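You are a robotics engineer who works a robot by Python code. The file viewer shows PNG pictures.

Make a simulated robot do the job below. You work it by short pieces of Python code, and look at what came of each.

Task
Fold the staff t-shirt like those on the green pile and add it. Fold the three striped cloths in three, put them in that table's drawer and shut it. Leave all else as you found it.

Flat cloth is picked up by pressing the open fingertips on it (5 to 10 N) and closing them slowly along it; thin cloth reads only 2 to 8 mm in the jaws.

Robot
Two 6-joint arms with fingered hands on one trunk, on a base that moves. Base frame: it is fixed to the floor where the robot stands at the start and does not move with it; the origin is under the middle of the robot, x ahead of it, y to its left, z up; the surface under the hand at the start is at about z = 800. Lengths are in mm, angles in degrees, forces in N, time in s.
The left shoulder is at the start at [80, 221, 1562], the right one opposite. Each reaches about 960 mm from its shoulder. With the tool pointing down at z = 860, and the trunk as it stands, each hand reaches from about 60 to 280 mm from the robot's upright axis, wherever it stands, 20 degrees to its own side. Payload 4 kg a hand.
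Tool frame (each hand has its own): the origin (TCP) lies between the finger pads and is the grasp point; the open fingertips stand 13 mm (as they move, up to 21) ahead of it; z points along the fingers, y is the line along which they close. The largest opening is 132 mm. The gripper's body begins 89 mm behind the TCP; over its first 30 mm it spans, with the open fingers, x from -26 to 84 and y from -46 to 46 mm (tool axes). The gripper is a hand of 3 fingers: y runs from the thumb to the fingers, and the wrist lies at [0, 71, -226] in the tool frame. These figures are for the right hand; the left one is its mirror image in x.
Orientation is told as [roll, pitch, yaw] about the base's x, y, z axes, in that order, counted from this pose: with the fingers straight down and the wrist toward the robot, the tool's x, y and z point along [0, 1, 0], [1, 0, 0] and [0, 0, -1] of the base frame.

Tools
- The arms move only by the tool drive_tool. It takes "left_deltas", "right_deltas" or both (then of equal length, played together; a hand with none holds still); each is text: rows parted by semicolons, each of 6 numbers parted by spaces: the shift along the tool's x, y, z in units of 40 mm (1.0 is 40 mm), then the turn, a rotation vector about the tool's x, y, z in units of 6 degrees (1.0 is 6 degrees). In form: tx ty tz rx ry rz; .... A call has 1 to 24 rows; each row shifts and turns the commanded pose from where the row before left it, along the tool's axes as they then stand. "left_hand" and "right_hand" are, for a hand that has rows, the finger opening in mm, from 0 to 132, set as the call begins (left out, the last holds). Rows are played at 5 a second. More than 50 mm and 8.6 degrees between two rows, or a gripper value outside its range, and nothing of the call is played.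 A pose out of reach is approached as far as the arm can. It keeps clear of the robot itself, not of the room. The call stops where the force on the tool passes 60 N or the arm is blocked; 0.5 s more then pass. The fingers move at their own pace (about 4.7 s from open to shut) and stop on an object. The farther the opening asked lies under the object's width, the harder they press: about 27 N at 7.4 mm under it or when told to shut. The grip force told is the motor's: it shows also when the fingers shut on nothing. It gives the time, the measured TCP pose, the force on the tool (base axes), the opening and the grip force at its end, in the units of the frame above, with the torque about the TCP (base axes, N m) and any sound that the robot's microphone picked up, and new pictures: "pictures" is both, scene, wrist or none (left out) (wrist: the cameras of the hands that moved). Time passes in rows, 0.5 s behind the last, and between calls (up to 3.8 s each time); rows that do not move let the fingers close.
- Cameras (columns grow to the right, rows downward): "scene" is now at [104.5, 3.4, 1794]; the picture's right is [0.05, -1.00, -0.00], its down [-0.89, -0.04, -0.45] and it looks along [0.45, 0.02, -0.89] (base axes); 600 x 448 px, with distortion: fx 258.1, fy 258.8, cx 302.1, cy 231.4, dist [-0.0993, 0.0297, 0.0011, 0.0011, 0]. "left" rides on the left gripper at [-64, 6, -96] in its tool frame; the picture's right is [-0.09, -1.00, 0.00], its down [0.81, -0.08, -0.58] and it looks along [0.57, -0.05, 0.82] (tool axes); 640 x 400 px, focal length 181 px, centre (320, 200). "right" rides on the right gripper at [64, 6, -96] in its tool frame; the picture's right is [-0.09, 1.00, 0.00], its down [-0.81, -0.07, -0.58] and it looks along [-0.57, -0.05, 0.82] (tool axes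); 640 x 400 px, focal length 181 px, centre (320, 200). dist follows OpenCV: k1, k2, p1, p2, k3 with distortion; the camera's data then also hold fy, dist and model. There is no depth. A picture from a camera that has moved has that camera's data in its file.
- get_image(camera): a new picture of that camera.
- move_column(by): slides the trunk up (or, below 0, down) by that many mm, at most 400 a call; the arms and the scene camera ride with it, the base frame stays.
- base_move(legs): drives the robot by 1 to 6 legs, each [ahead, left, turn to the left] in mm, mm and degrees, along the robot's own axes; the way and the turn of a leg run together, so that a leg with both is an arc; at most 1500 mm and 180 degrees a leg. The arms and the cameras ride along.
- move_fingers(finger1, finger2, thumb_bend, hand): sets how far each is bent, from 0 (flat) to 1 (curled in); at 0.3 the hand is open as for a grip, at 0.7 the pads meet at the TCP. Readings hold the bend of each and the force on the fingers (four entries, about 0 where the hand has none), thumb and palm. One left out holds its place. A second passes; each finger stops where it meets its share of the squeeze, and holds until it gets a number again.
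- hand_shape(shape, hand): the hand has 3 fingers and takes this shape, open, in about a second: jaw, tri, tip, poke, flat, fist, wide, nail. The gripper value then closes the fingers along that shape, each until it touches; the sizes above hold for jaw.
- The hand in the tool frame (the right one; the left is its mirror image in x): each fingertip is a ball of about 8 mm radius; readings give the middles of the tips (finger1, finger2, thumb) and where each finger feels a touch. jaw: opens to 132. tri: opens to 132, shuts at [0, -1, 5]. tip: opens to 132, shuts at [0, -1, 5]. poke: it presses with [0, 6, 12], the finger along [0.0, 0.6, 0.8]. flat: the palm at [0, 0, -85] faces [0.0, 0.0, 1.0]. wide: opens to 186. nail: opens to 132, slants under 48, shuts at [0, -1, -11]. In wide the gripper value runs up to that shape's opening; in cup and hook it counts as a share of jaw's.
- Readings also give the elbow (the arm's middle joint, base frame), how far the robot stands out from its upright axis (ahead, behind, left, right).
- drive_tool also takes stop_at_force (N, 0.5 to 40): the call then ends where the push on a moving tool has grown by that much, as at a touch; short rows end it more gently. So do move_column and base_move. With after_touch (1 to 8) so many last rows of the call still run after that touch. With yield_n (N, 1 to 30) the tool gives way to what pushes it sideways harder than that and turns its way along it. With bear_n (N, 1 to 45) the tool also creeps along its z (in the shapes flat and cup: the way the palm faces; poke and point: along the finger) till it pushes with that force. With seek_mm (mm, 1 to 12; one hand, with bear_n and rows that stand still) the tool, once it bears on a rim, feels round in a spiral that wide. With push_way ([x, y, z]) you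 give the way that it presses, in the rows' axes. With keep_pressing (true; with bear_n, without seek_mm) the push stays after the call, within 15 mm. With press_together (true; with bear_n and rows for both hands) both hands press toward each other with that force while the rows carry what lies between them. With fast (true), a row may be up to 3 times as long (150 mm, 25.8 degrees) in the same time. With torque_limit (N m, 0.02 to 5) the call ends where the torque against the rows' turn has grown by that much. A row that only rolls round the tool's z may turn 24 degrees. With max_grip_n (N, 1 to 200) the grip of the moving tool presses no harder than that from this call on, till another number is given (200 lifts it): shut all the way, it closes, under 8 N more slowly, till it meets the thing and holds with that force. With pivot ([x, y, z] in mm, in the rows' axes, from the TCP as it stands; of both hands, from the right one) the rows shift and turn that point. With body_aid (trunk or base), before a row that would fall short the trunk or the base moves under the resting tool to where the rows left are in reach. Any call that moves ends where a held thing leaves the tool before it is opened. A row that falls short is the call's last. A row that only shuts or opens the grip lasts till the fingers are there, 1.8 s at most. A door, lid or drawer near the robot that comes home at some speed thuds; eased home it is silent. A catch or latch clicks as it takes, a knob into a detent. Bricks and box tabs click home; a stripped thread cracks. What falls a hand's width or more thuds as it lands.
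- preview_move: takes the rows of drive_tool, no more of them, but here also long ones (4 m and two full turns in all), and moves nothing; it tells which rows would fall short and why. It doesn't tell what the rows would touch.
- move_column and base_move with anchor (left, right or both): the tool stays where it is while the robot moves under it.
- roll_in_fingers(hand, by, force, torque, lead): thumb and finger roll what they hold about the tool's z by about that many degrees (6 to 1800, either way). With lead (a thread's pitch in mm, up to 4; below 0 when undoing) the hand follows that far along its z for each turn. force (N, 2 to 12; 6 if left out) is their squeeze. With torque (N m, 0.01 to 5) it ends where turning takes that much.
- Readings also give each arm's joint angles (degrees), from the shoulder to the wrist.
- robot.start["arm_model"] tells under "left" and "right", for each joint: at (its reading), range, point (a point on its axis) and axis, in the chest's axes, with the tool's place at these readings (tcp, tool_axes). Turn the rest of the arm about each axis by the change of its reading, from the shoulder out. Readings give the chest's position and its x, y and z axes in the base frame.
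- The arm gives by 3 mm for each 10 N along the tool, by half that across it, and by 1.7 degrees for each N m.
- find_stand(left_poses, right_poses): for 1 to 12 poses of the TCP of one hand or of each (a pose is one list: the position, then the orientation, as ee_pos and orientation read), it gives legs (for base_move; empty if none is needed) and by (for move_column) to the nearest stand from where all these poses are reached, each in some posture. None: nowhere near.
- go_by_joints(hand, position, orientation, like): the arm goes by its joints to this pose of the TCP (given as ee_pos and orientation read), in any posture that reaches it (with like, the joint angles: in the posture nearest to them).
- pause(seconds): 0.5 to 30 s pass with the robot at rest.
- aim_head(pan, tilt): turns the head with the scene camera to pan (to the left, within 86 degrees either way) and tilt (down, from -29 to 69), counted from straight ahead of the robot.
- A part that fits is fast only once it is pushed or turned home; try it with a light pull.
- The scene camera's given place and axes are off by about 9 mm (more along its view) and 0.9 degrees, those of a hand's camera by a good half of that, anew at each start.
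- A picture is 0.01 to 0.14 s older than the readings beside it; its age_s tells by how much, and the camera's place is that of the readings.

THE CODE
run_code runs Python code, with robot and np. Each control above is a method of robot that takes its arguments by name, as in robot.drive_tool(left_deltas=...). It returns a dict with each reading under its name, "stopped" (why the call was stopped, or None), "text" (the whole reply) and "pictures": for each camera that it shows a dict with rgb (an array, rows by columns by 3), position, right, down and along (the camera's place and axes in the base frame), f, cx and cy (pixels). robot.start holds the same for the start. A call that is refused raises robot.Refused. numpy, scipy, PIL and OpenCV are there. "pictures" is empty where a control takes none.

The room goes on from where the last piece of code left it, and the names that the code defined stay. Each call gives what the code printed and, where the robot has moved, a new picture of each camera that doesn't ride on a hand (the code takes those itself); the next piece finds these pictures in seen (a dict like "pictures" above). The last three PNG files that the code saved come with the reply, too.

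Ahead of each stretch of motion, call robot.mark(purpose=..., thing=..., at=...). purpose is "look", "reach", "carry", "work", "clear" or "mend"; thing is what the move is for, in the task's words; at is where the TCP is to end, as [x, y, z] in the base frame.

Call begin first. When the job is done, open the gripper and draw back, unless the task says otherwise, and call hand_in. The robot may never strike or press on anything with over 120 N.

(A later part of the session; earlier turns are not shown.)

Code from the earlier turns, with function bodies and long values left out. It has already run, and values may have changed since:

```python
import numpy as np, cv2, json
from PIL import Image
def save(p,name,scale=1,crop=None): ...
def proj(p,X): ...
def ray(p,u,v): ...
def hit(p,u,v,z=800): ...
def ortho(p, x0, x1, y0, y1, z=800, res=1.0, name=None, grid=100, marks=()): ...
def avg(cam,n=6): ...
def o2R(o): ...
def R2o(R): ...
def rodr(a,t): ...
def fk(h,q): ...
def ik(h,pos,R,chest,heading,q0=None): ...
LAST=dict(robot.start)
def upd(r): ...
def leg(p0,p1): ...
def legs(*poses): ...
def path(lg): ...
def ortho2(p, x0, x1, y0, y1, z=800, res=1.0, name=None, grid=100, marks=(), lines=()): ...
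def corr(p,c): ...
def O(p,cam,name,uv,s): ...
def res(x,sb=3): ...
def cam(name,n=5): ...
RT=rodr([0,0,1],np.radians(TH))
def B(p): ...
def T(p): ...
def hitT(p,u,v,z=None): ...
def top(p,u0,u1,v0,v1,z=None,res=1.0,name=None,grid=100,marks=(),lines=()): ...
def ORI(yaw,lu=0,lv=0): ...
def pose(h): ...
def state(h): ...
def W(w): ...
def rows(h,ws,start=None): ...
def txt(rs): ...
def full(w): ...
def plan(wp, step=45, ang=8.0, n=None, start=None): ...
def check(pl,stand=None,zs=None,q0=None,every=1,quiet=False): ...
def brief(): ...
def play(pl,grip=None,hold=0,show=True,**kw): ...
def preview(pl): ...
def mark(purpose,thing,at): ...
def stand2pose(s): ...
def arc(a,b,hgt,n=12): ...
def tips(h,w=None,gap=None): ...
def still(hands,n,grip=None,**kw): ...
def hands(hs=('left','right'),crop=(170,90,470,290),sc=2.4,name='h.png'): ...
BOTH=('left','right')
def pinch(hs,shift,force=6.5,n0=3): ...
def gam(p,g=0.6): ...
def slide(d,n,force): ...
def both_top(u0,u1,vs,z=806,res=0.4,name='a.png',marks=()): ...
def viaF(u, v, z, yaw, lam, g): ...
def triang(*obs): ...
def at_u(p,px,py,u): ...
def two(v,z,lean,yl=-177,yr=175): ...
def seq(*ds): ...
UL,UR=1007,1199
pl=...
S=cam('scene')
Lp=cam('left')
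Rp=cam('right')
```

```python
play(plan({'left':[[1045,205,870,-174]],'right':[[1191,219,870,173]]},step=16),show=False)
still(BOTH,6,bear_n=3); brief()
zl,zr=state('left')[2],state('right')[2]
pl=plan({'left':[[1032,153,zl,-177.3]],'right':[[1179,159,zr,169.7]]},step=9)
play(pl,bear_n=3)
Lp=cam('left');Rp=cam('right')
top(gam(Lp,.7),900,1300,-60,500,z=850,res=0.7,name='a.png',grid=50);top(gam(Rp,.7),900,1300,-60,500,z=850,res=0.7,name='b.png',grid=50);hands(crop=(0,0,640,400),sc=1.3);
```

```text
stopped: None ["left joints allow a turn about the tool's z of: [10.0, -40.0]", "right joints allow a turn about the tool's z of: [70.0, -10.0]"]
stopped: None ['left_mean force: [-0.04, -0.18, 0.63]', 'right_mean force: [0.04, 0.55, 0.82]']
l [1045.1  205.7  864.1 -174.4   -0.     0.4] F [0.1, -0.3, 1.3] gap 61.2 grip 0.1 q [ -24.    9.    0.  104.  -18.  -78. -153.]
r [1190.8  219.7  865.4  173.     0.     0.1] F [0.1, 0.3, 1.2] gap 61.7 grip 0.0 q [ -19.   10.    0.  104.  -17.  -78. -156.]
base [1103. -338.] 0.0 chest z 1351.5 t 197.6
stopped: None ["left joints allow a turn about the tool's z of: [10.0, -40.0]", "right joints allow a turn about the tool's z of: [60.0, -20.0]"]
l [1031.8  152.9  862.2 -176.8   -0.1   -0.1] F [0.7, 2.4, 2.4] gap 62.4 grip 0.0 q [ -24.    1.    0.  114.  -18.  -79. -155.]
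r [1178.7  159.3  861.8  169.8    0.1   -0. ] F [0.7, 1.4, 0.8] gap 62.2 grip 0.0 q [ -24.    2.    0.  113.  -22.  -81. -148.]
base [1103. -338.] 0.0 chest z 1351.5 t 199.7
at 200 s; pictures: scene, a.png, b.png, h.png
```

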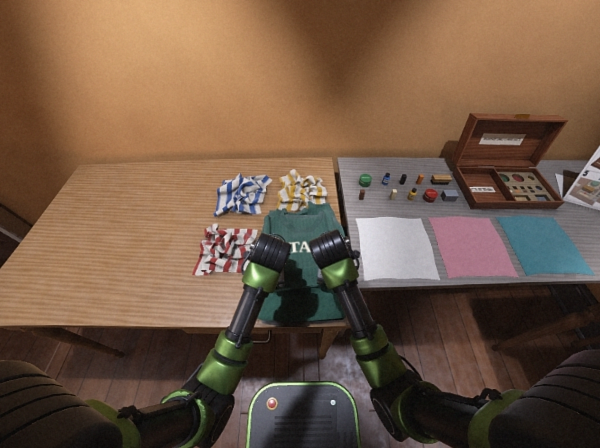

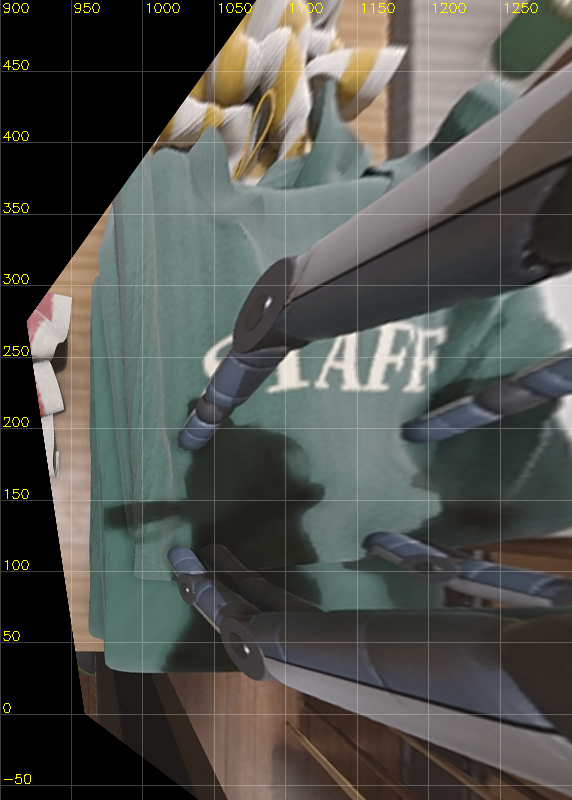

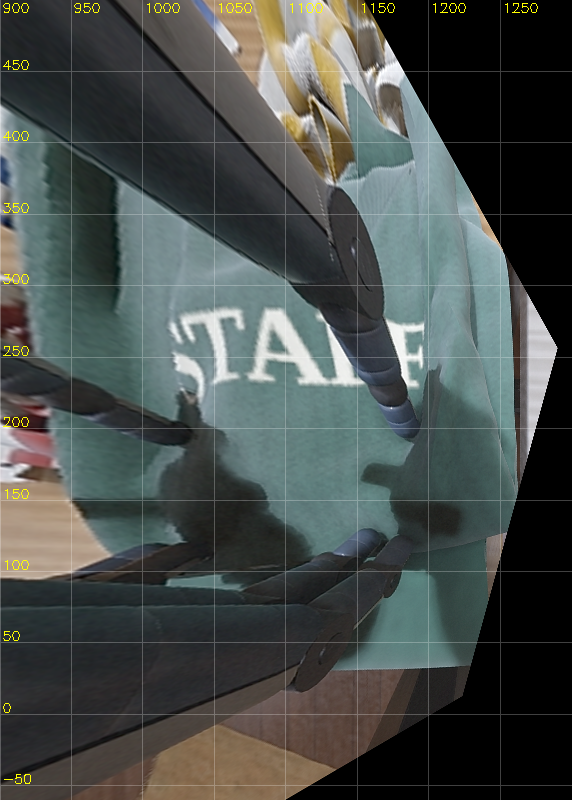

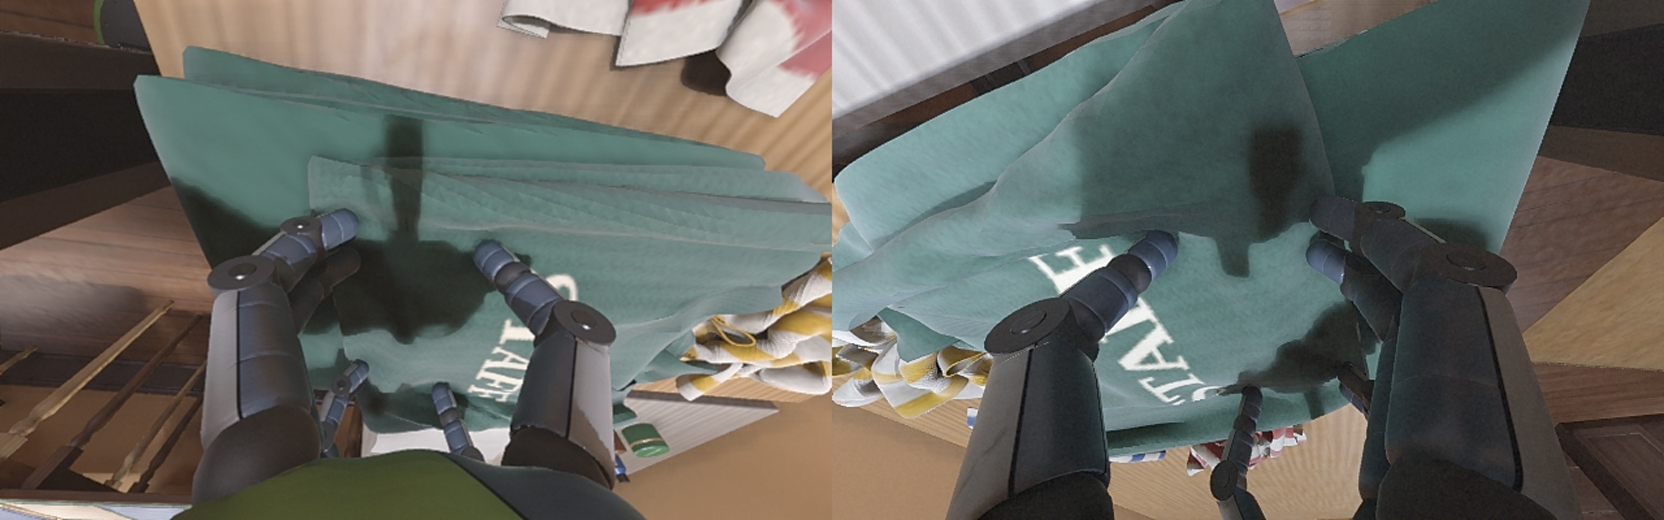

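```python
mark('mend','staff t-shirt, fold end',[1215,105,885])
pl=plan({'left':[[1032,150,893,-177,0,-3],[1030,80,895,-177,0,-20]],'right':[[1180,157,893,170,0,-3],[1215,100,895,174,0,-20]]},step=25,ang=5); check(pl,every=9); preview(pl)
play(pl,grip={'left':50,'right':50})
S=cam('scene');top(S,900,1300,-60,500,z=850,res=0.6,name='c.png',grid=50); Lp=cam('left');Rp=cam('right')
top(gam(Lp,.7),900,1300,-60,500,z=845,res=0.7,name='/tmp/a.png',grid=50,marks=tips('left'));top(gam(Rp,.7),900,1300,-60,500,z=845,res=0.7,name='/tmp/b.png',grid=50,marks=tips('right'))
def side(name='a.png'): Image.fromarray(np.hstack([np.array(Image.open('/tmp/a.png')),np.array(Image.open('/tmp/b.png'))])).save(name)
side();hands(crop=(0,0,640,400),sc=1.3);
```

```text
l [1032.  152.  886. -177.   -0.   -2.] [ -25.    2.    0.  117.  -18.  -81. -155.] e0 elbow [ 902. -214.  978.]
l [1030.   80.  895. -177.    0.  -20.] [ -38.  -18.    0.  131.  -38.  -66. -138.] e0 elbow [ 831. -324.  984.]
left worst 0.0 maxdq 7 elbow zmin 975
r [1179.  158.  886.  170.    0.   -2.] [ -25.    3.    0.  116.  -22.  -83. -149.] e0 elbow [1300. -207.  979.]
r [1215.  100.  895.  174.    0.  -20.] [ -28.  -19.    0.  132.  -32.  -62. -143.] e0 elbow [1364. -334.  985.]
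right worst 0.0 maxdq 7 elbow zmin 975
every row is in reach
left fingertips at the last pose, as now bent (base frame): [[1137.0, -379.0, 876.0], [1161.0, -379.0, 876.0], [1151.0, -305.0, 904.0]]
right fingertips at the last pose, as now bent (base frame): [[1342.0, -375.0, 876.0], [1318.0, -370.0, 877.0], [1344.0, -300.0, 904.0]]
stopped: None ["left joints allow a turn about the tool's z of: [20.0, -70.0]", "right joints allow a turn about the tool's z of: [80.0, -20.0]"]
l [1029.9   79.5  894.  -177.3    0.   -20.2] F [0.0, 0.9, 0.1] gap 49.2 grip 0.1 q [ -38.  -19.    0.  132.  -38.  -65. -138.]
r [1215.1   99.6  895.5  174.1   -0.1  -20.2] F [0.9, 0.0, 0.7] gap 49.4 grip 0.1 q [ -29.  -19.    0.  132.  -32.  -62. -143.]
base [1103. -338.] 0.0 chest z 1351.5 t 201.3
at 201 s; pictures: scene, b.png, a.png, h.png
```

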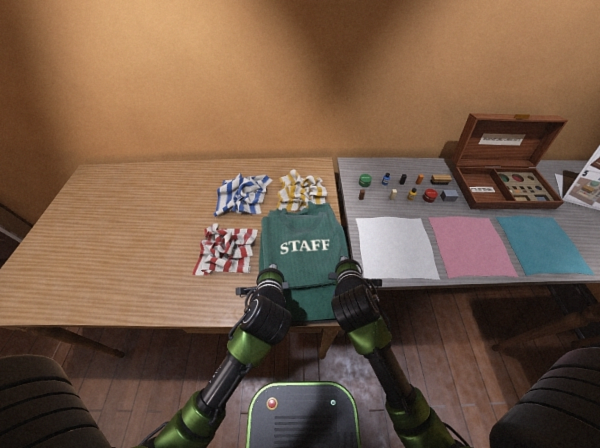

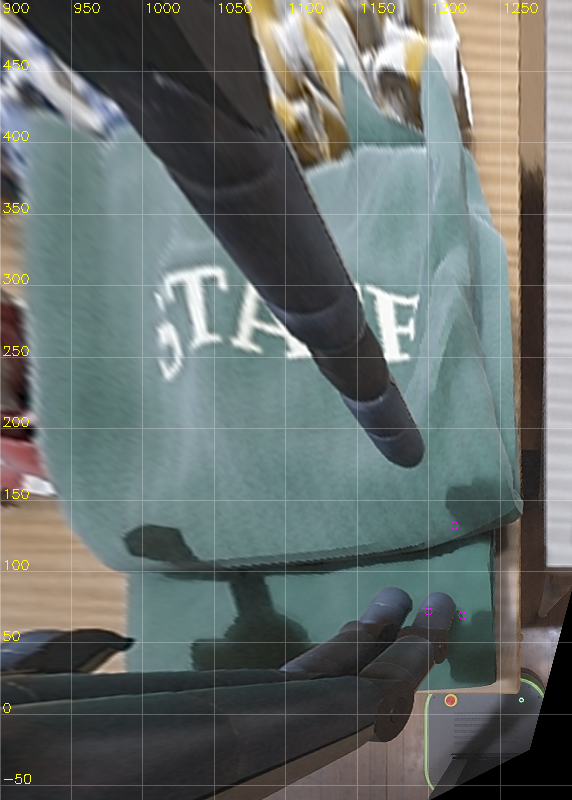

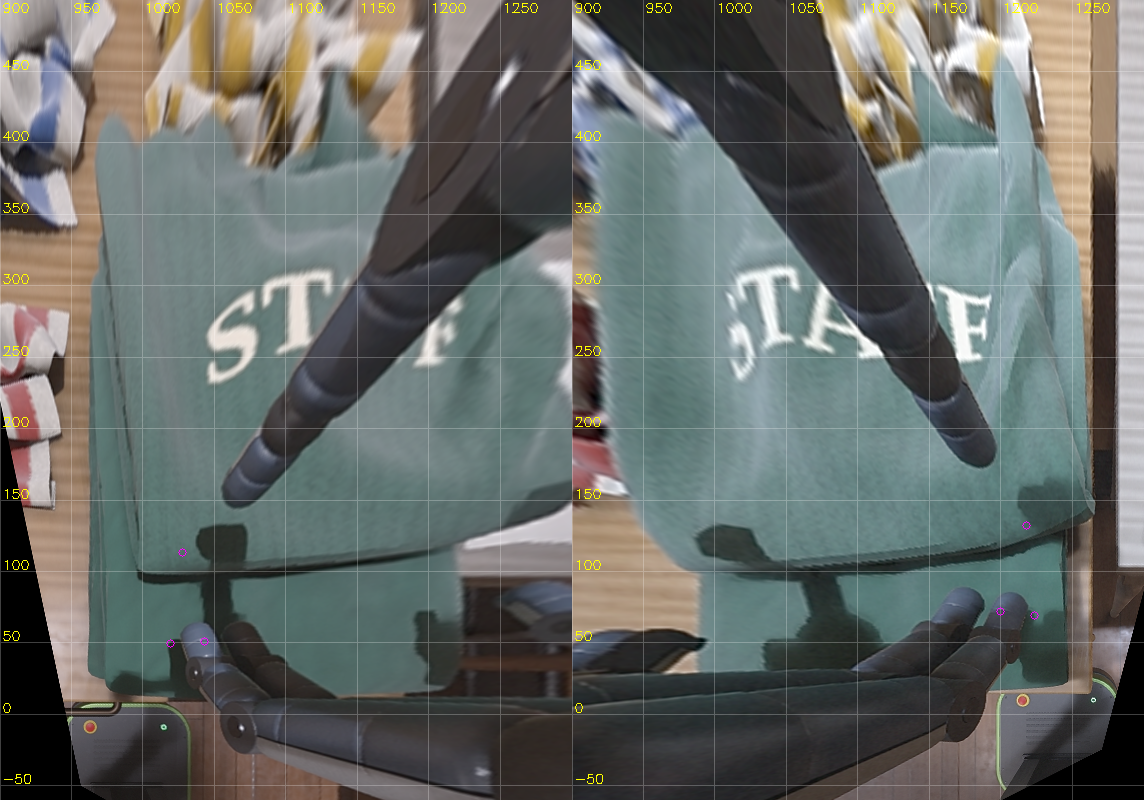

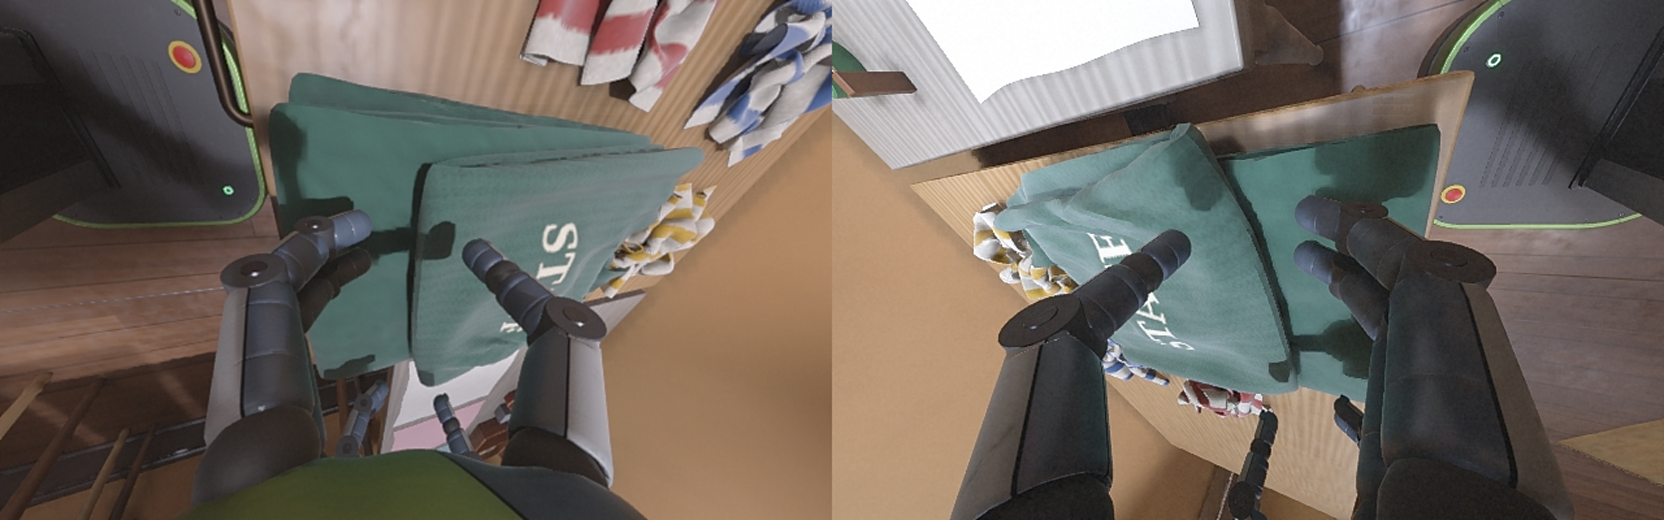

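```python
def viaFv(u,v,z,yaw,lam,g):
    Rm=ORI(yaw,0,-lam); d=(Rm@np.array([0,g/2+8,4.7]))@RT
    return [u-d[0],v-d[1],z-d[2],yaw,0,-lam]
G=40
pl=plan({'left':[viaFv(1032,70,853,-177,34,G)],'right':[viaFv(1218,95,853,180,34,G)]},step=14,ang=4); check(pl,every=9); preview(pl)
play(pl,grip={'left':G,'right':G},show=False)
a={h:state(h) for h in BOTH}
for h in BOTH:
    play(plan({h:[a[h]+[0,0,-18,0,0,0]]},step=3),stop_at_force=3,show=False)
brief(); print(tips('left'),tips('right')); hands(crop=(120,60,520,340),sc=2);
```

```text
l [1030.   82.  889. -177.    0.  -24.] [ -39.  -20.    0.  130.  -42.  -61. -134.] e0 elbow [ 823. -333.  987.]
l [1031.   91.  873. -177.    0.  -34.] [ -43.  -24.    0.  125.  -59.  -52. -117.] e0 elbow [ 802. -347.  994.]
left worst 0.0 maxdq 6 elbow zmin 987
r [1216.  104.  890.  176.   -0.  -24.] [ -28.  -21.    0.  130.  -35.  -56. -141.] e0 elbow [1370. -346.  988.]
r [1218.  116.  873.  180.    0.  -34.] [ -29.  -25.    0.  125.  -48.  -39. -131.] e0 elbow [1384. -370.  996.]
right worst 0.0 maxdq 6 elbow zmin 988
every row is in reach
left fingertips at the last pose, as now bent (base frame): [[1139.0, -357.0, 850.0], [1163.0, -358.0, 851.0], [1152.0, -303.0, 888.0]]
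right fingertips at the last pose, as now bent (base frame): [[1351.0, -348.0, 849.0], [1327.0, -346.0, 849.0], [1343.0, -292.0, 887.0]]
stopped: None ["left joints allow a turn about the tool's z of: [30.0, -90.0]", "right joints allow a turn about the tool's z of: [110.0, -10.0]"]
stopped: stopped in row 6 (left hand): the force on the tool changed by as much as was asked; the commanded pose now lies on the row's line, as far along as the tool got ['left_touch: [[-14.4, 28.6, 13.0], -, -]', "left joints allow a turn about the tool's z of: [30.0, -90.0]", "stopped in row 6 (left hand): the force on the tool changed by as much as was asked; the commanded pose now lies on the row's line, as far along as the tool got"]
stopped: stopped in row 6 (right hand): the force on the tool changed by as much as was asked; the commanded pose now lies on the row's line, as far along as the tool got ['left_touch: [[-14.4, 30.3, 14.2], -, -]', 'right_touch: [[11.7, 31.7, 11.6], [-11.8, 31.8, 12.4], -]', "right joints allow a turn about the tool's z of: [110.0, -10.0]", "stopped in row 6 (right hand): the force on the tool changed by as much as was asked; the commanded pose now lies on the row's line, as far along as the tool got"]
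l [1030.7   89.7  863.5 -177.1    0.1  -33.6] F [-0.5, 0.1, 1.4] gap 40.1 grip 0.0 q [ -43.  -24.    0.  124.  -60.  -52. -115.]
r [1217.9  115.6  862.1  179.9   -0.1  -33.8] F [1.3, 0.2, 2.1] gap 39.4 grip 0.1 q [ -29.  -26.    0.  124.  -50.  -38. -128.]
base [1103. -338.] 0.0 chest z 1351.5 t 206.1
[[1020.69   67.8   843.16]
 [1043.92   69.81  843.85]
 [1028.81  116.07  876.35]] [[1229.59   95.9   842.2 ]
 [1205.69   96.69  842.7 ]
 [1218.77  141.96  875.19]]
at 206 s; pictures: scene, h.png
```

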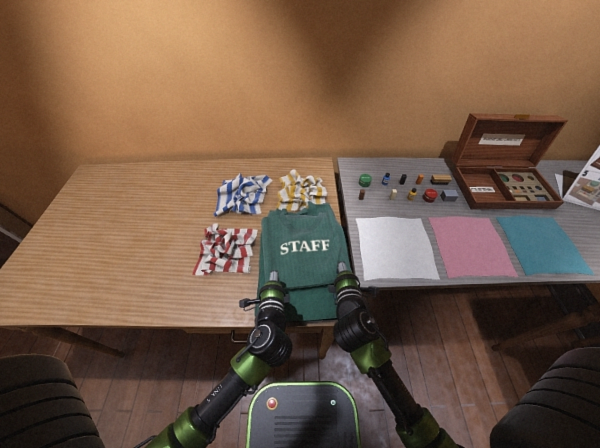

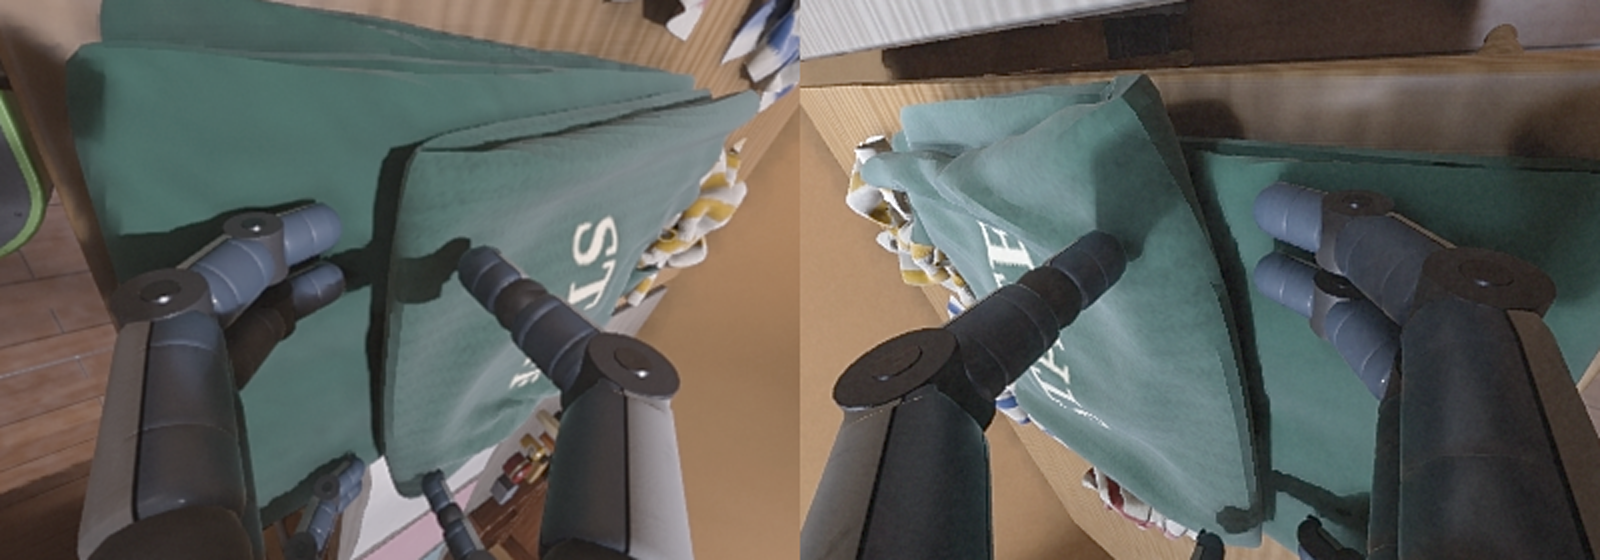

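```python
play(plan({'left':[viaFv(1032,94,844.5,-177,34,G)],'right':[viaFv(1218,121,843.5,180,34,G)]},step=9),show=False)
ws={h:[] for h in BOTH}
for i in range(1,8):
    g=max(4,G-5.6*i)
    ws['left'].append(viaFv(1032,94+2*i,844.5,-177,34,g)); ws['right'].append(viaFv(1218,121+2*i,843.5,180,34,g))
play({h:np.array(w) for h,w in ws.items()},grip={'left':0,'right':0},hold=3)
print(LAST['left_fingertips'],LAST['right_fingertips']); hands(crop=(120,60,520,340),sc=2);
```

```text
stopped: None ['right_touch: [[12.7, 32.7, 11.8], [-12.0, 32.9, 12.5], -]', "left joints allow a turn about the tool's z of: [30.0, -100.0]", "right joints allow a turn about the tool's z of: [120.0, -10.0]"]
stopped: None ['left_mean force: [0.38, 0.02, 2.46]', 'left_touch: [[-14.6, 13.3, 11.7], -, -]', 'right_mean force: [0.98, -1.5, 3.6]', "left joints allow a turn about the tool's z of: [30.0, -100.0]", "right joints allow a turn about the tool's z of: [120.0, -10.0]"]
l [1031.9  112.8  855.7 -177.1    0.1  -34.2] F [0.5, 0.1, 3.3] gap 0.0 grip 27.0 q [ -40.  -22.    0.  120.  -60.  -48. -116.]
r [1218.4  139.8  853.6  180.    -0.1  -34.3] F [1.1, -1.3, 3.4] gap 0.0 grip 27.1 q [ -26.  -22.    0.  120.  -48.  -35. -130.]
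base [1103. -338.] 0.0 chest z 1351.5 t 209.8
[[-11.5, 8.2, 6.3], [12.4, 7.1, 5.8], [0.2, -12.2, 4.7]] [[12.1, 5.9, 5.9], [-11.7, 5.2, 6.1], [0.1, -13.0, 3.9]]
at 210 s; pictures: scene, h.png
```

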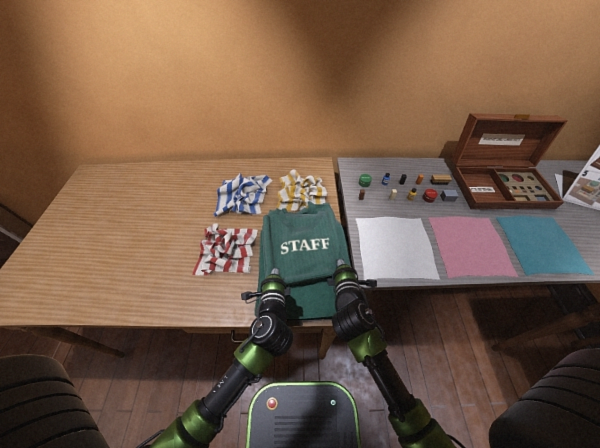

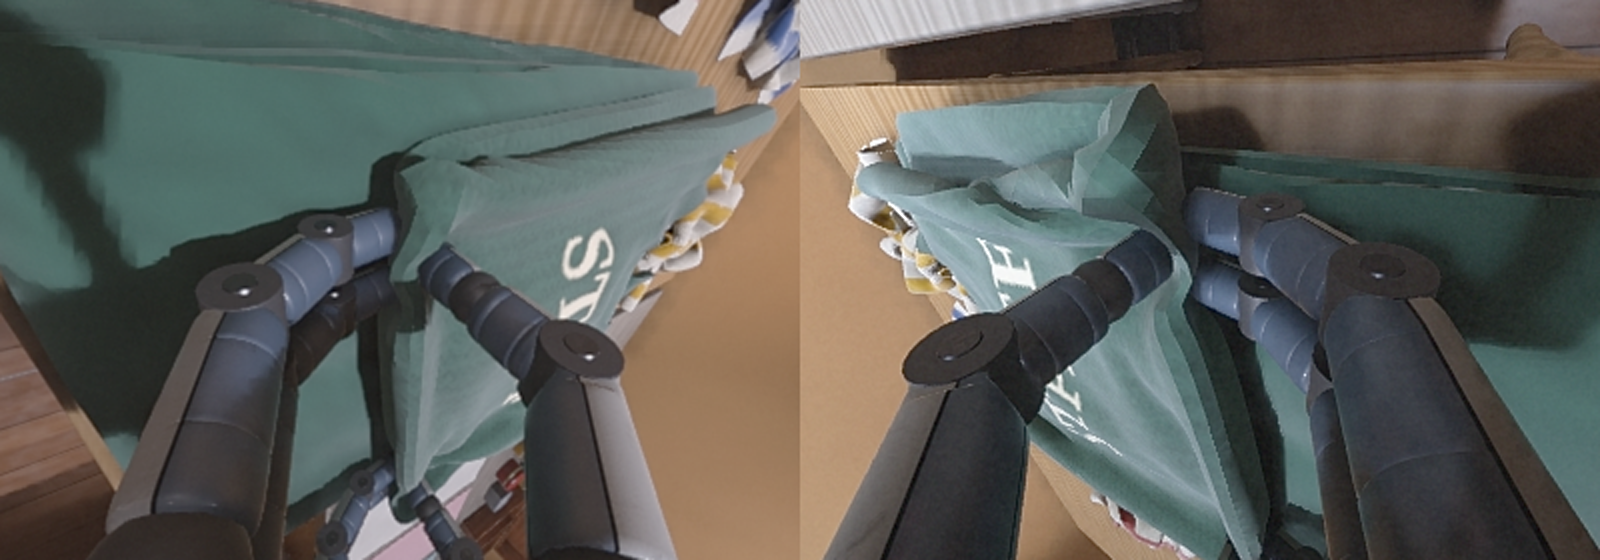

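```python
pl=plan({'left':[[1024,102,880,-179,0,-34],[1008,60,895,-182,0,-34],[998,24,868,-183,0,-34]],'right':[[1211,124,880,178,0,-34],[1197,68,895,174,0,-34],[1188,24,868,173,0,-34]]},step=14,ang=4); check(pl,every=4); 
rr=robot.preview_move(**{h+'_deltas':txt(rows(h,w)) for h,w in pl.items()}); print(rr['text'])
if 'every row is in reach' in rr['text']:
    mark('mend','staff t-shirt, pull it square onto the pile',[1188,24,868])
    play(pl)
    S=cam('scene');top(S,900,1300,-60,500,z=850,res=0.6,name='c.png',grid=50);hands(crop=(0,0,640,400),sc=1.3)
```

```text
l [1029.  110.  867. -178.    0.  -34.] [ -39.  -22.    0.  122.  -57.  -48. -119.] e0 elbow [ 816. -342.  990.]
l [1014.   79.  892. -181.    0.  -34.] [ -40.  -27.    0.  130.  -55.  -49. -124.] e0 elbow [ 792. -367. 1001.]
l [1002.   40.  886. -183.    0.  -34.] [ -45.  -34.    0.  133.  -60.  -50. -118.] e0 elbow [ 755. -387. 1020.]
l [ 998.   24.  868. -183.    0.  -34.] [ -48.  -37.    0.  131.  -65.  -50. -112.] e0 elbow [ 737. -389. 1028.]
left worst 0.0 maxdq 3 elbow zmin 990
r [1216.  135.  866.  179.   -0.  -34.] [ -27.  -22.    0.  122.  -47.  -38. -131.] e0 elbow [1372. -355.  990.]
r [1203.   93.  892.  175.    0.  -34.] [ -37.  -26.    0.  129.  -54.  -49. -122.] e0 elbow [1401. -365.  998.]
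r [1192.   43.  886.  173.    0.  -34.] [ -49.  -31.    0.  131.  -64.  -59. -109.] e0 elbow [1444. -365. 1010.]
r [1188.   24.  868.  173.    0.  -34.] [ -55.  -32.    0.  129.  -68.  -63. -102.] e0 elbow [1461. -358. 1015.]
right worst 0.0 maxdq 4 elbow zmin 990
every row is in reach
left fingertips at the last pose, as now bent (base frame): [[1102.0, -398.0, 857.0], [1126.0, -400.0, 857.0], [1116.0, -383.0, 869.0]]
right fingertips at the last pose, as now bent (base frame): [[1315.0, -414.0, 857.0], [1292.0, -409.0, 859.0], [1307.0, -398.0, 870.0]]
stopped: None ["left joints allow a turn about the tool's z of: [20.0, -90.0]", "right joints allow a turn about the tool's z of: [80.0, -40.0]"]
l [ 998.    24.9  867.4 -182.6   -0.2  -33.6] F [1.3, 1.5, 0.6] gap 0.0 grip 27.0 q [ -49.  -37.    0.  131.  -65.  -51. -111.]
r [1188.6   25.3  867.1  173.2    0.1  -34.2] F [1.1, 0.5, 1.1] gap 0.0 grip 27.1 q [ -56.  -33.    0.  129.  -69.  -64. -101.]
base [1103. -338.] 0.0 chest z 1351.5 t 212.8
at 213 s; pictures: scene, c.png, h.png
```

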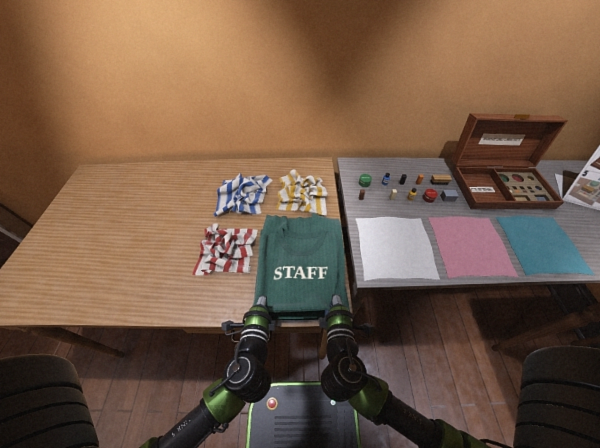

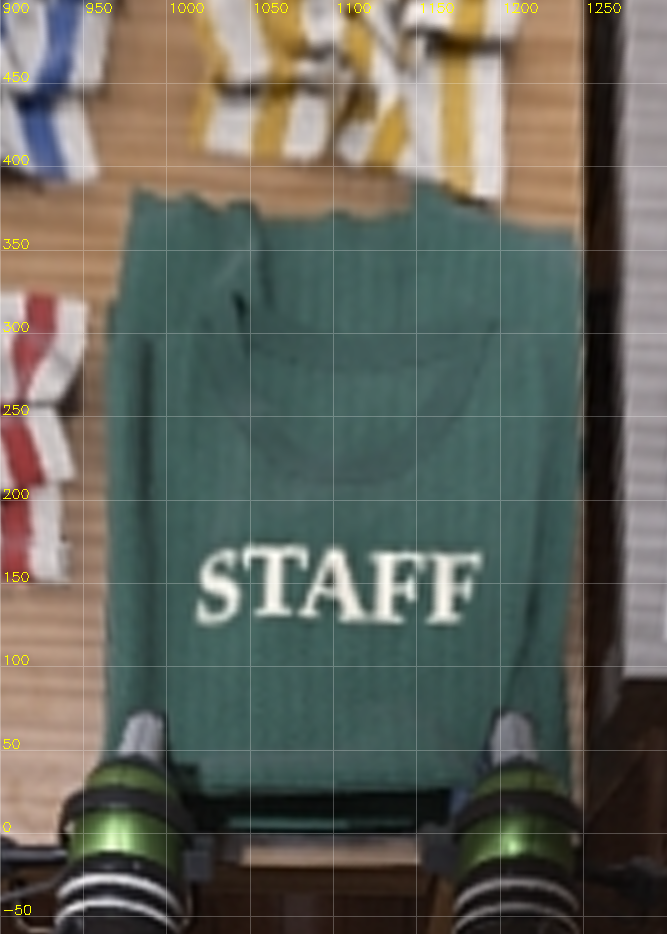

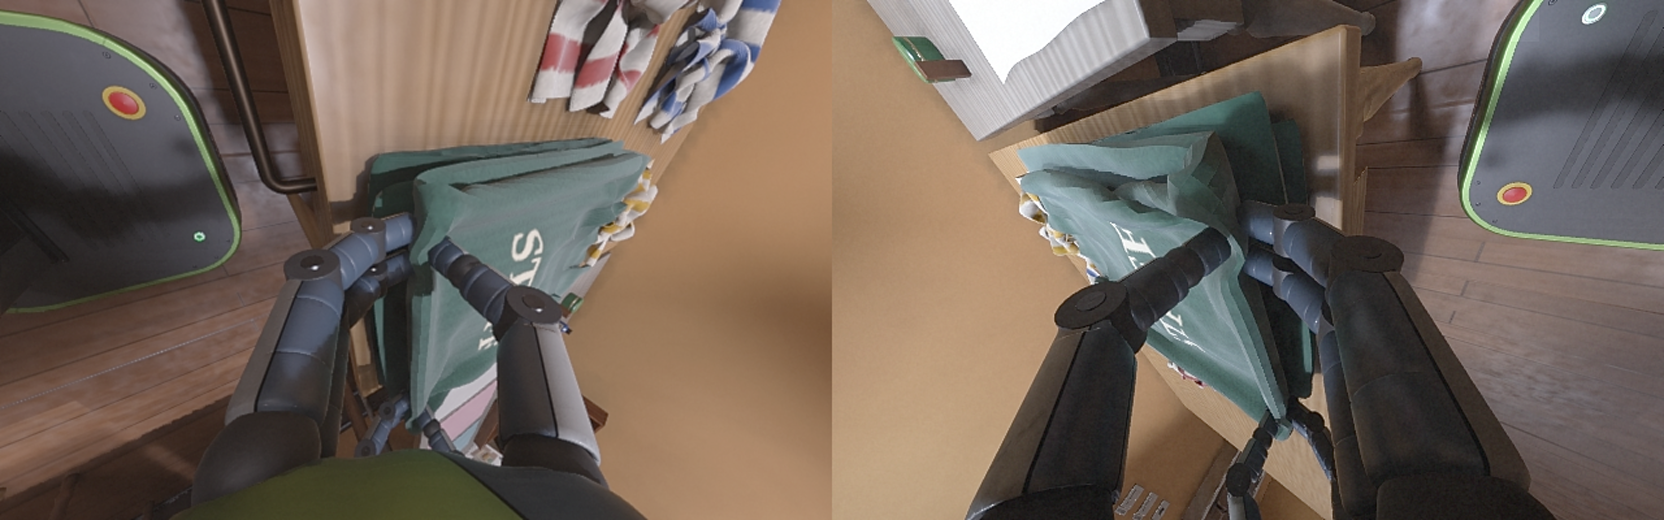

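```python
pl=plan({'left':[[1000,-3,861,-183,0,-28]],'right':[[1191,0,861,175,0,-28]]},step=10,ang=3); check(pl,every=4); 
rr=robot.preview_move(**{h+'_deltas':txt(rows(h,w)) for h,w in pl.items()}); print(rr['text'])
if 'every row is in reach' in rr['text']:
    play(pl,show=False)
    still(BOTH,8,grip=56); brief(); hands(crop=(120,60,520,340),sc=2)
```

```text
l [ 999.   16.  865. -183.   -0.  -32.] [ -49.  -37.    0.  132.  -62.  -52. -113.] e0 elbow [ 734. -387. 1029.]
l [1000.   -3.  861. -183.    0.  -28.] [ -52.  -38.    0.  133.  -59.  -56. -115.] e0 elbow [ 725. -382. 1031.]
left worst 0.0 maxdq 3 elbow zmin 1029
r [1189.   17.  865.  174.    0.  -32.] [ -55.  -33.    0.  130.  -66.  -64. -104.] e0 elbow [1465. -359. 1017.]
r [1191.   -0.  861.  175.    0.  -28.] [ -56.  -34.    0.  131.  -61.  -66. -107.] e0 elbow [1471. -359. 1019.]
right worst 0.0 maxdq 3 elbow zmin 1017
every row is in reach
left fingertips at the last pose, as now bent (base frame): [[1101.0, -427.0, 851.0], [1125.0, -429.0, 851.0], [1116.0, -411.0, 861.0]]
right fingertips at the last pose, as now bent (base frame): [[1316.0, -441.0, 852.0], [1292.0, -436.0, 853.0], [1307.0, -424.0, 862.0]]
stopped: None ["left joints allow a turn about the tool's z of: [30.0, -80.0]", "right joints allow a turn about the tool's z of: [70.0, -40.0]"]
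stopped: None ['left_mean force: [0.01, 1.26, -0.04]', 'right_mean force: [1.19, 0.1, 0.74]']
l [ 999.5   -3.6  860.  -183.2    0.   -27.9] F [-0.4, 1.2, 0.0] gap 56.6 grip 0.1 q [ -53.  -38.    0.  133.  -59.  -57. -114.]
r [1191.1   -0.6  860.1  175.     0.2  -27.7] F [1.3, -0.1, 0.6] gap 56.2 grip 0.0 q [ -57.  -34.    0.  132.  -62.  -66. -107.]
base [1103. -338.] 0.0 chest z 1351.5 t 217.3
at 217 s; pictures: scene, h.png
```

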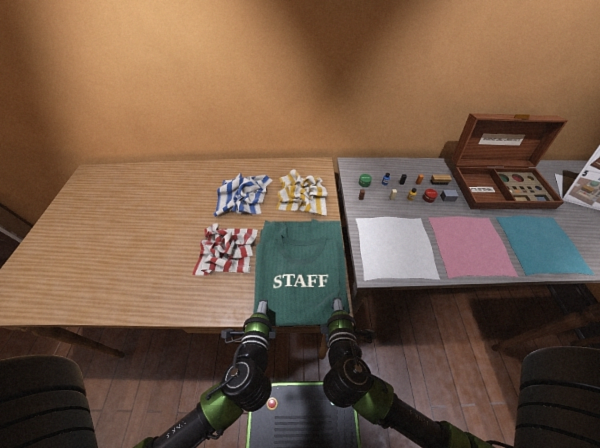

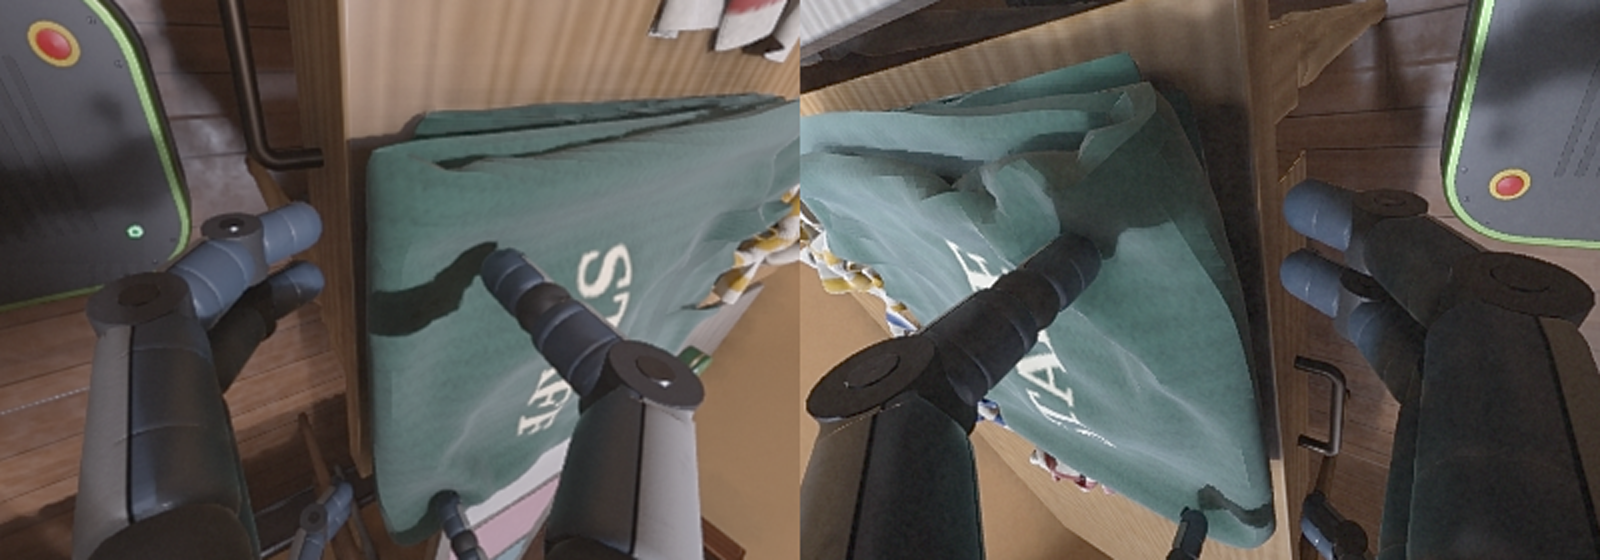

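```python
mark('mend','staff t-shirt, draw the collar up to the hem',[1188,215,900])
pl=plan({'left':[[1000,-5,905,-182,0,-22],[1005,90,925,-179,0,-8],[1016,212,900,-176,0,0]],'right':[[1191,-3,905,175,0,-22],[1190,90,925,175,0,-8],[1188,212,900,175,0,0]]},step=30,ang=5); check(pl,quiet=True); preview(pl)
play(pl,grip={'left':22,'right':22})
S=cam('scene');top(S,900,1300,-60,500,z=850,res=0.6,name='c.png',grid=50); Lp=cam('left');Rp=cam('right')
top(gam(Lp,.7),900,1300,-60,450,z=850,res=0.6,name='/tmp/a.png',grid=50,marks=tips('left'));top(gam(Rp,.7),900,1300,-60,450,z=850,res=0.6,name='/tmp/b.png',grid=50,marks=tips('right'))
side();hands(crop=(0,0,640,400),sc=1.3);
```

```text
left worst 0.0 maxdq 11 elbow zmin 975
right worst 0.0 maxdq 11 elbow zmin 975
every row is in reach
left fingertips at the last pose, as now bent (base frame): [[1135.0, -246.0, 895.0], [1159.0, -247.0, 895.0], [1147.0, -173.0, 896.0]]
right fingertips at the last pose, as now bent (base frame): [[1324.0, -262.0, 895.0], [1300.0, -258.0, 895.0], [1324.0, -188.0, 897.0]]
stopped: None ["left joints allow a turn about the tool's z of: [10.0, -70.0]", "right joints allow a turn about the tool's z of: [70.0, -10.0]"]
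l [1015.9  212.4  900.5 -176.1    0.2    0. ] F [0.4, -0.1, 0.1] gap 23.0 grip 0.0 q [ -19.   10.    0.  109.  -15.  -82. -160.]
r [1188.5  212.3  900.5  174.9   -0.    -0.2] F [0.5, 0.0, 0.0] gap 22.1 grip 0.1 q [ -20.   10.    0.  109.  -16.  -82. -159.]
base [1103. -338.] 0.0 chest z 1351.5 t 220.1
at 220 s; pictures: scene, b.png, a.png, h.png
```

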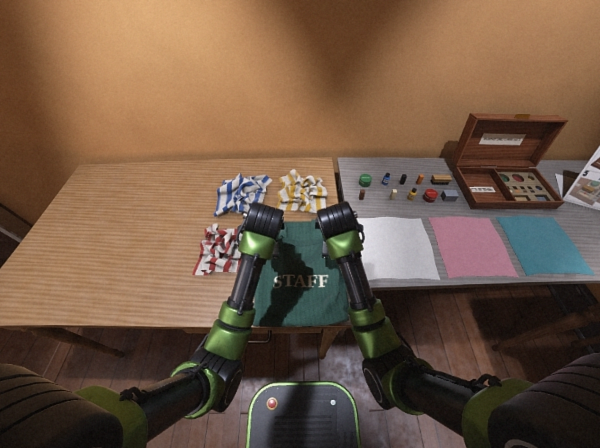

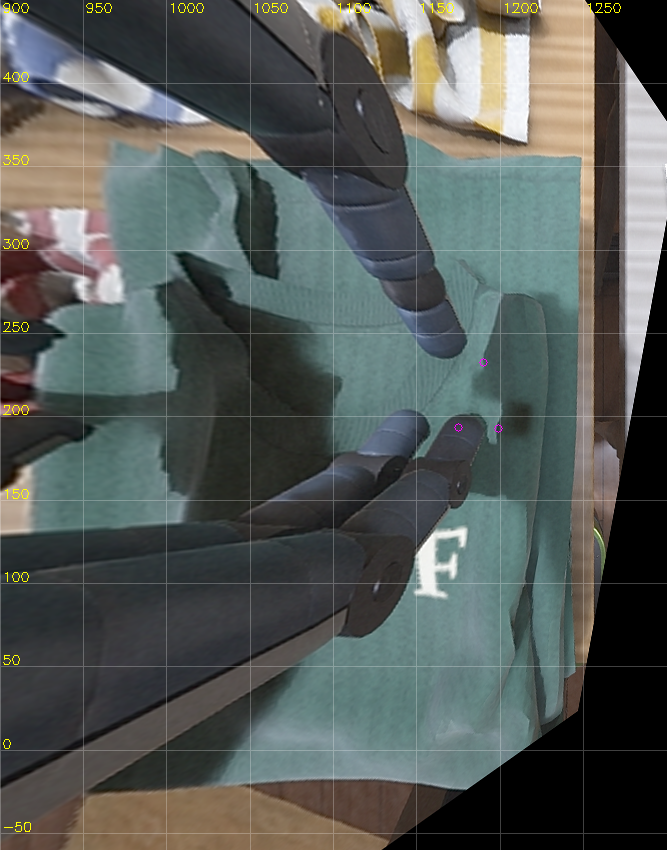

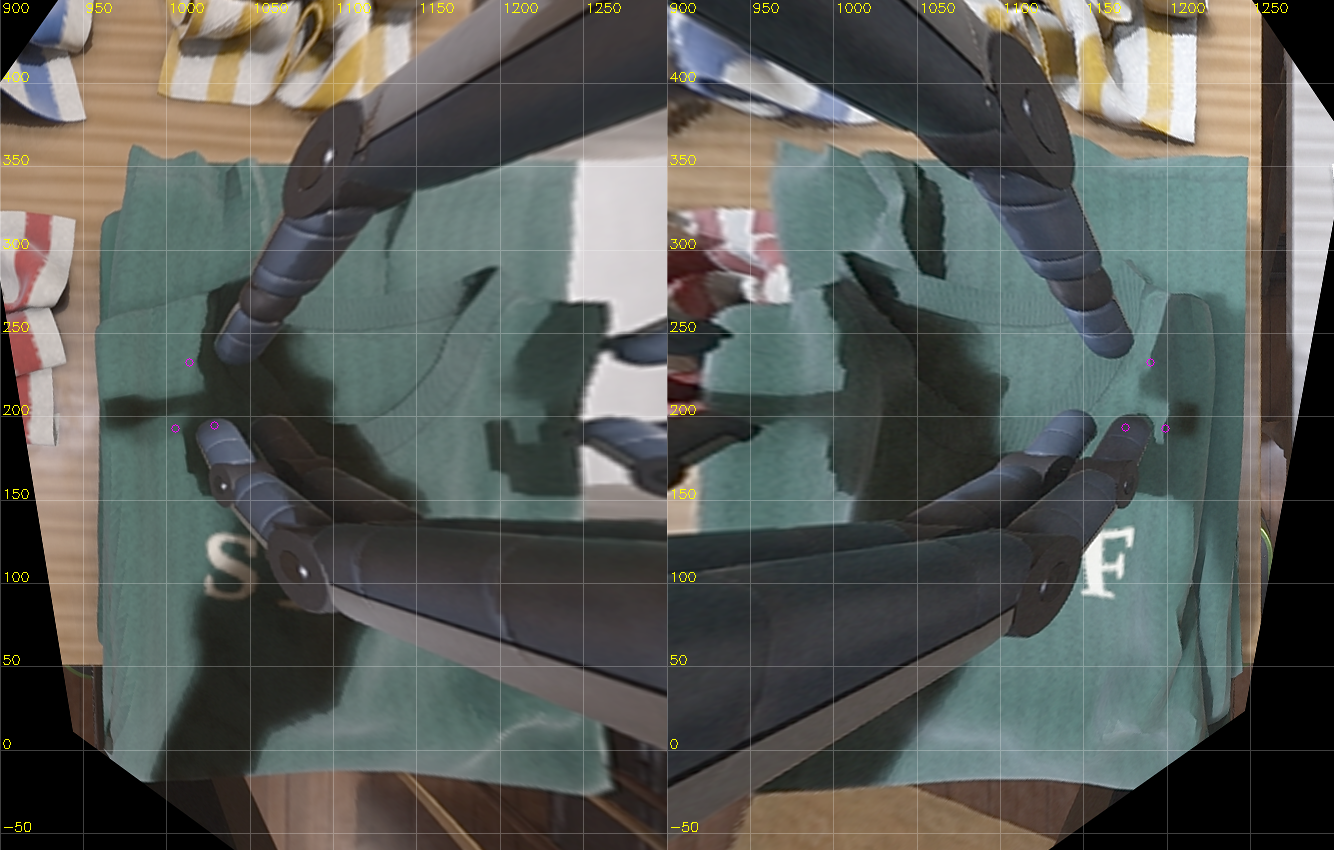

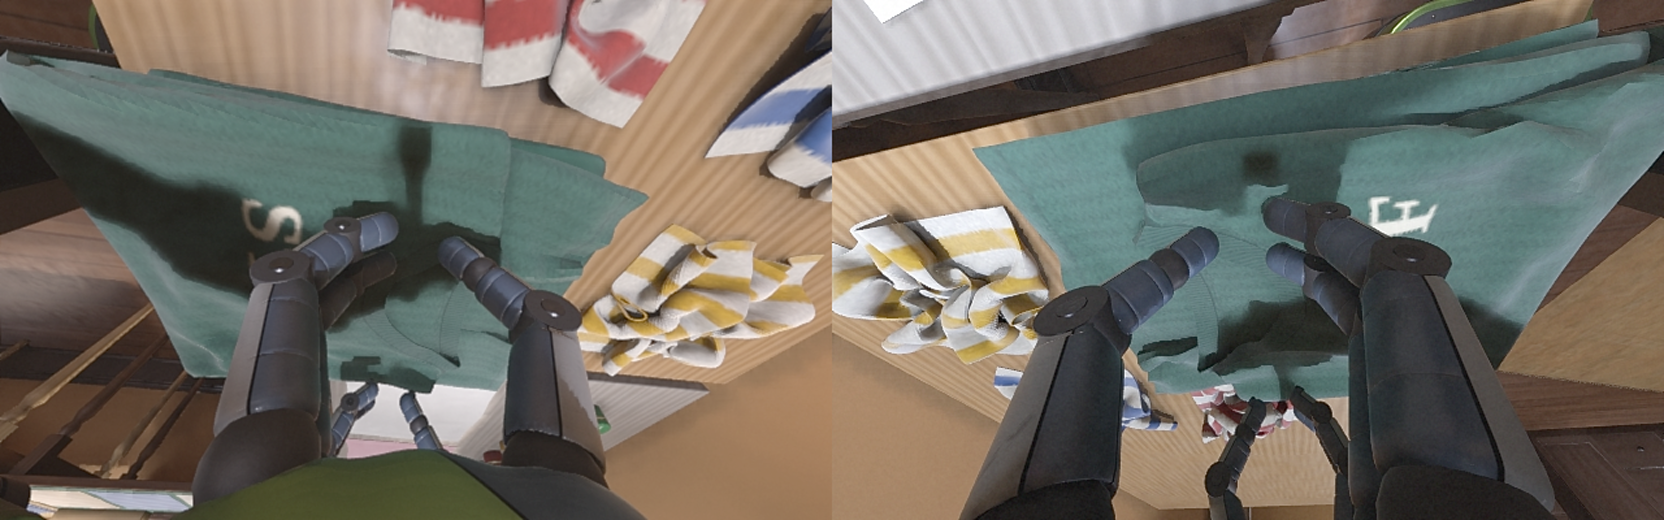

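```python
play(plan({'left':[[1004,222,868,-176]],'right':[[1190,226,868,175]]},step=16),show=False)
still(BOTH,7,bear_n=3); brief()
slide({'left':[3,42],'right':[6,38]},6,2.5)
Lp=cam('left');Rp=cam('right')
top(gam(Lp,.7),900,1300,-60,450,z=850,res=0.6,name='/tmp/a.png',grid=50,marks=tips('left'));top(gam(Rp,.7),900,1300,-60,450,z=850,res=0.6,name='/tmp/b.png',grid=50,marks=tips('right'))
side();hands(crop=(0,0,640,400),sc=1.3);
```

```text
stopped: None ["left joints allow a turn about the tool's z of: [10.0, -80.0]", "right joints allow a turn about the tool's z of: [70.0, -10.0]"]
stopped: None ['left_mean force: [-0.33, -0.11, 0.85]', 'right_mean force: [0.62, -0.16, 1.05]']
l [1004.6  222.6  862.4 -176.1   -0.2    0.2] F [-0.5, -0.7, 2.3] gap 22.1 grip 0.0 q [ -17.    9.    0.  104.  -14.  -76. -160.]
r [1189.3  226.3  863.3  174.9   -0.1    0.1] F [0.8, -0.4, 1.8] gap 22.3 grip 0.1 q [ -19.   10.    0.  103.  -16.  -76. -158.]
base [1103. -338.] 0.0 chest z 1351.6 t 223.0
None
l [1007.4  263.7  861.5 -176.1   -0.2    0.3] F [-0.2, -1.6, 1.9] gap 23.3 grip 0.0 q [ -16.   15.    0.   96.  -13.  -74. -160.]
r [1195.2  264.   862.5  174.9   -0.1    0.2] F [0.0, -1.6, 1.9] gap 20.9 grip 0.0 q [ -17.   16.    0.   96.  -14.  -74. -159.]
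base [1103. -338.] 0.0 chest z 1351.6 t 224.9
at 225 s; pictures: scene, b.png, a.png, h.png
```

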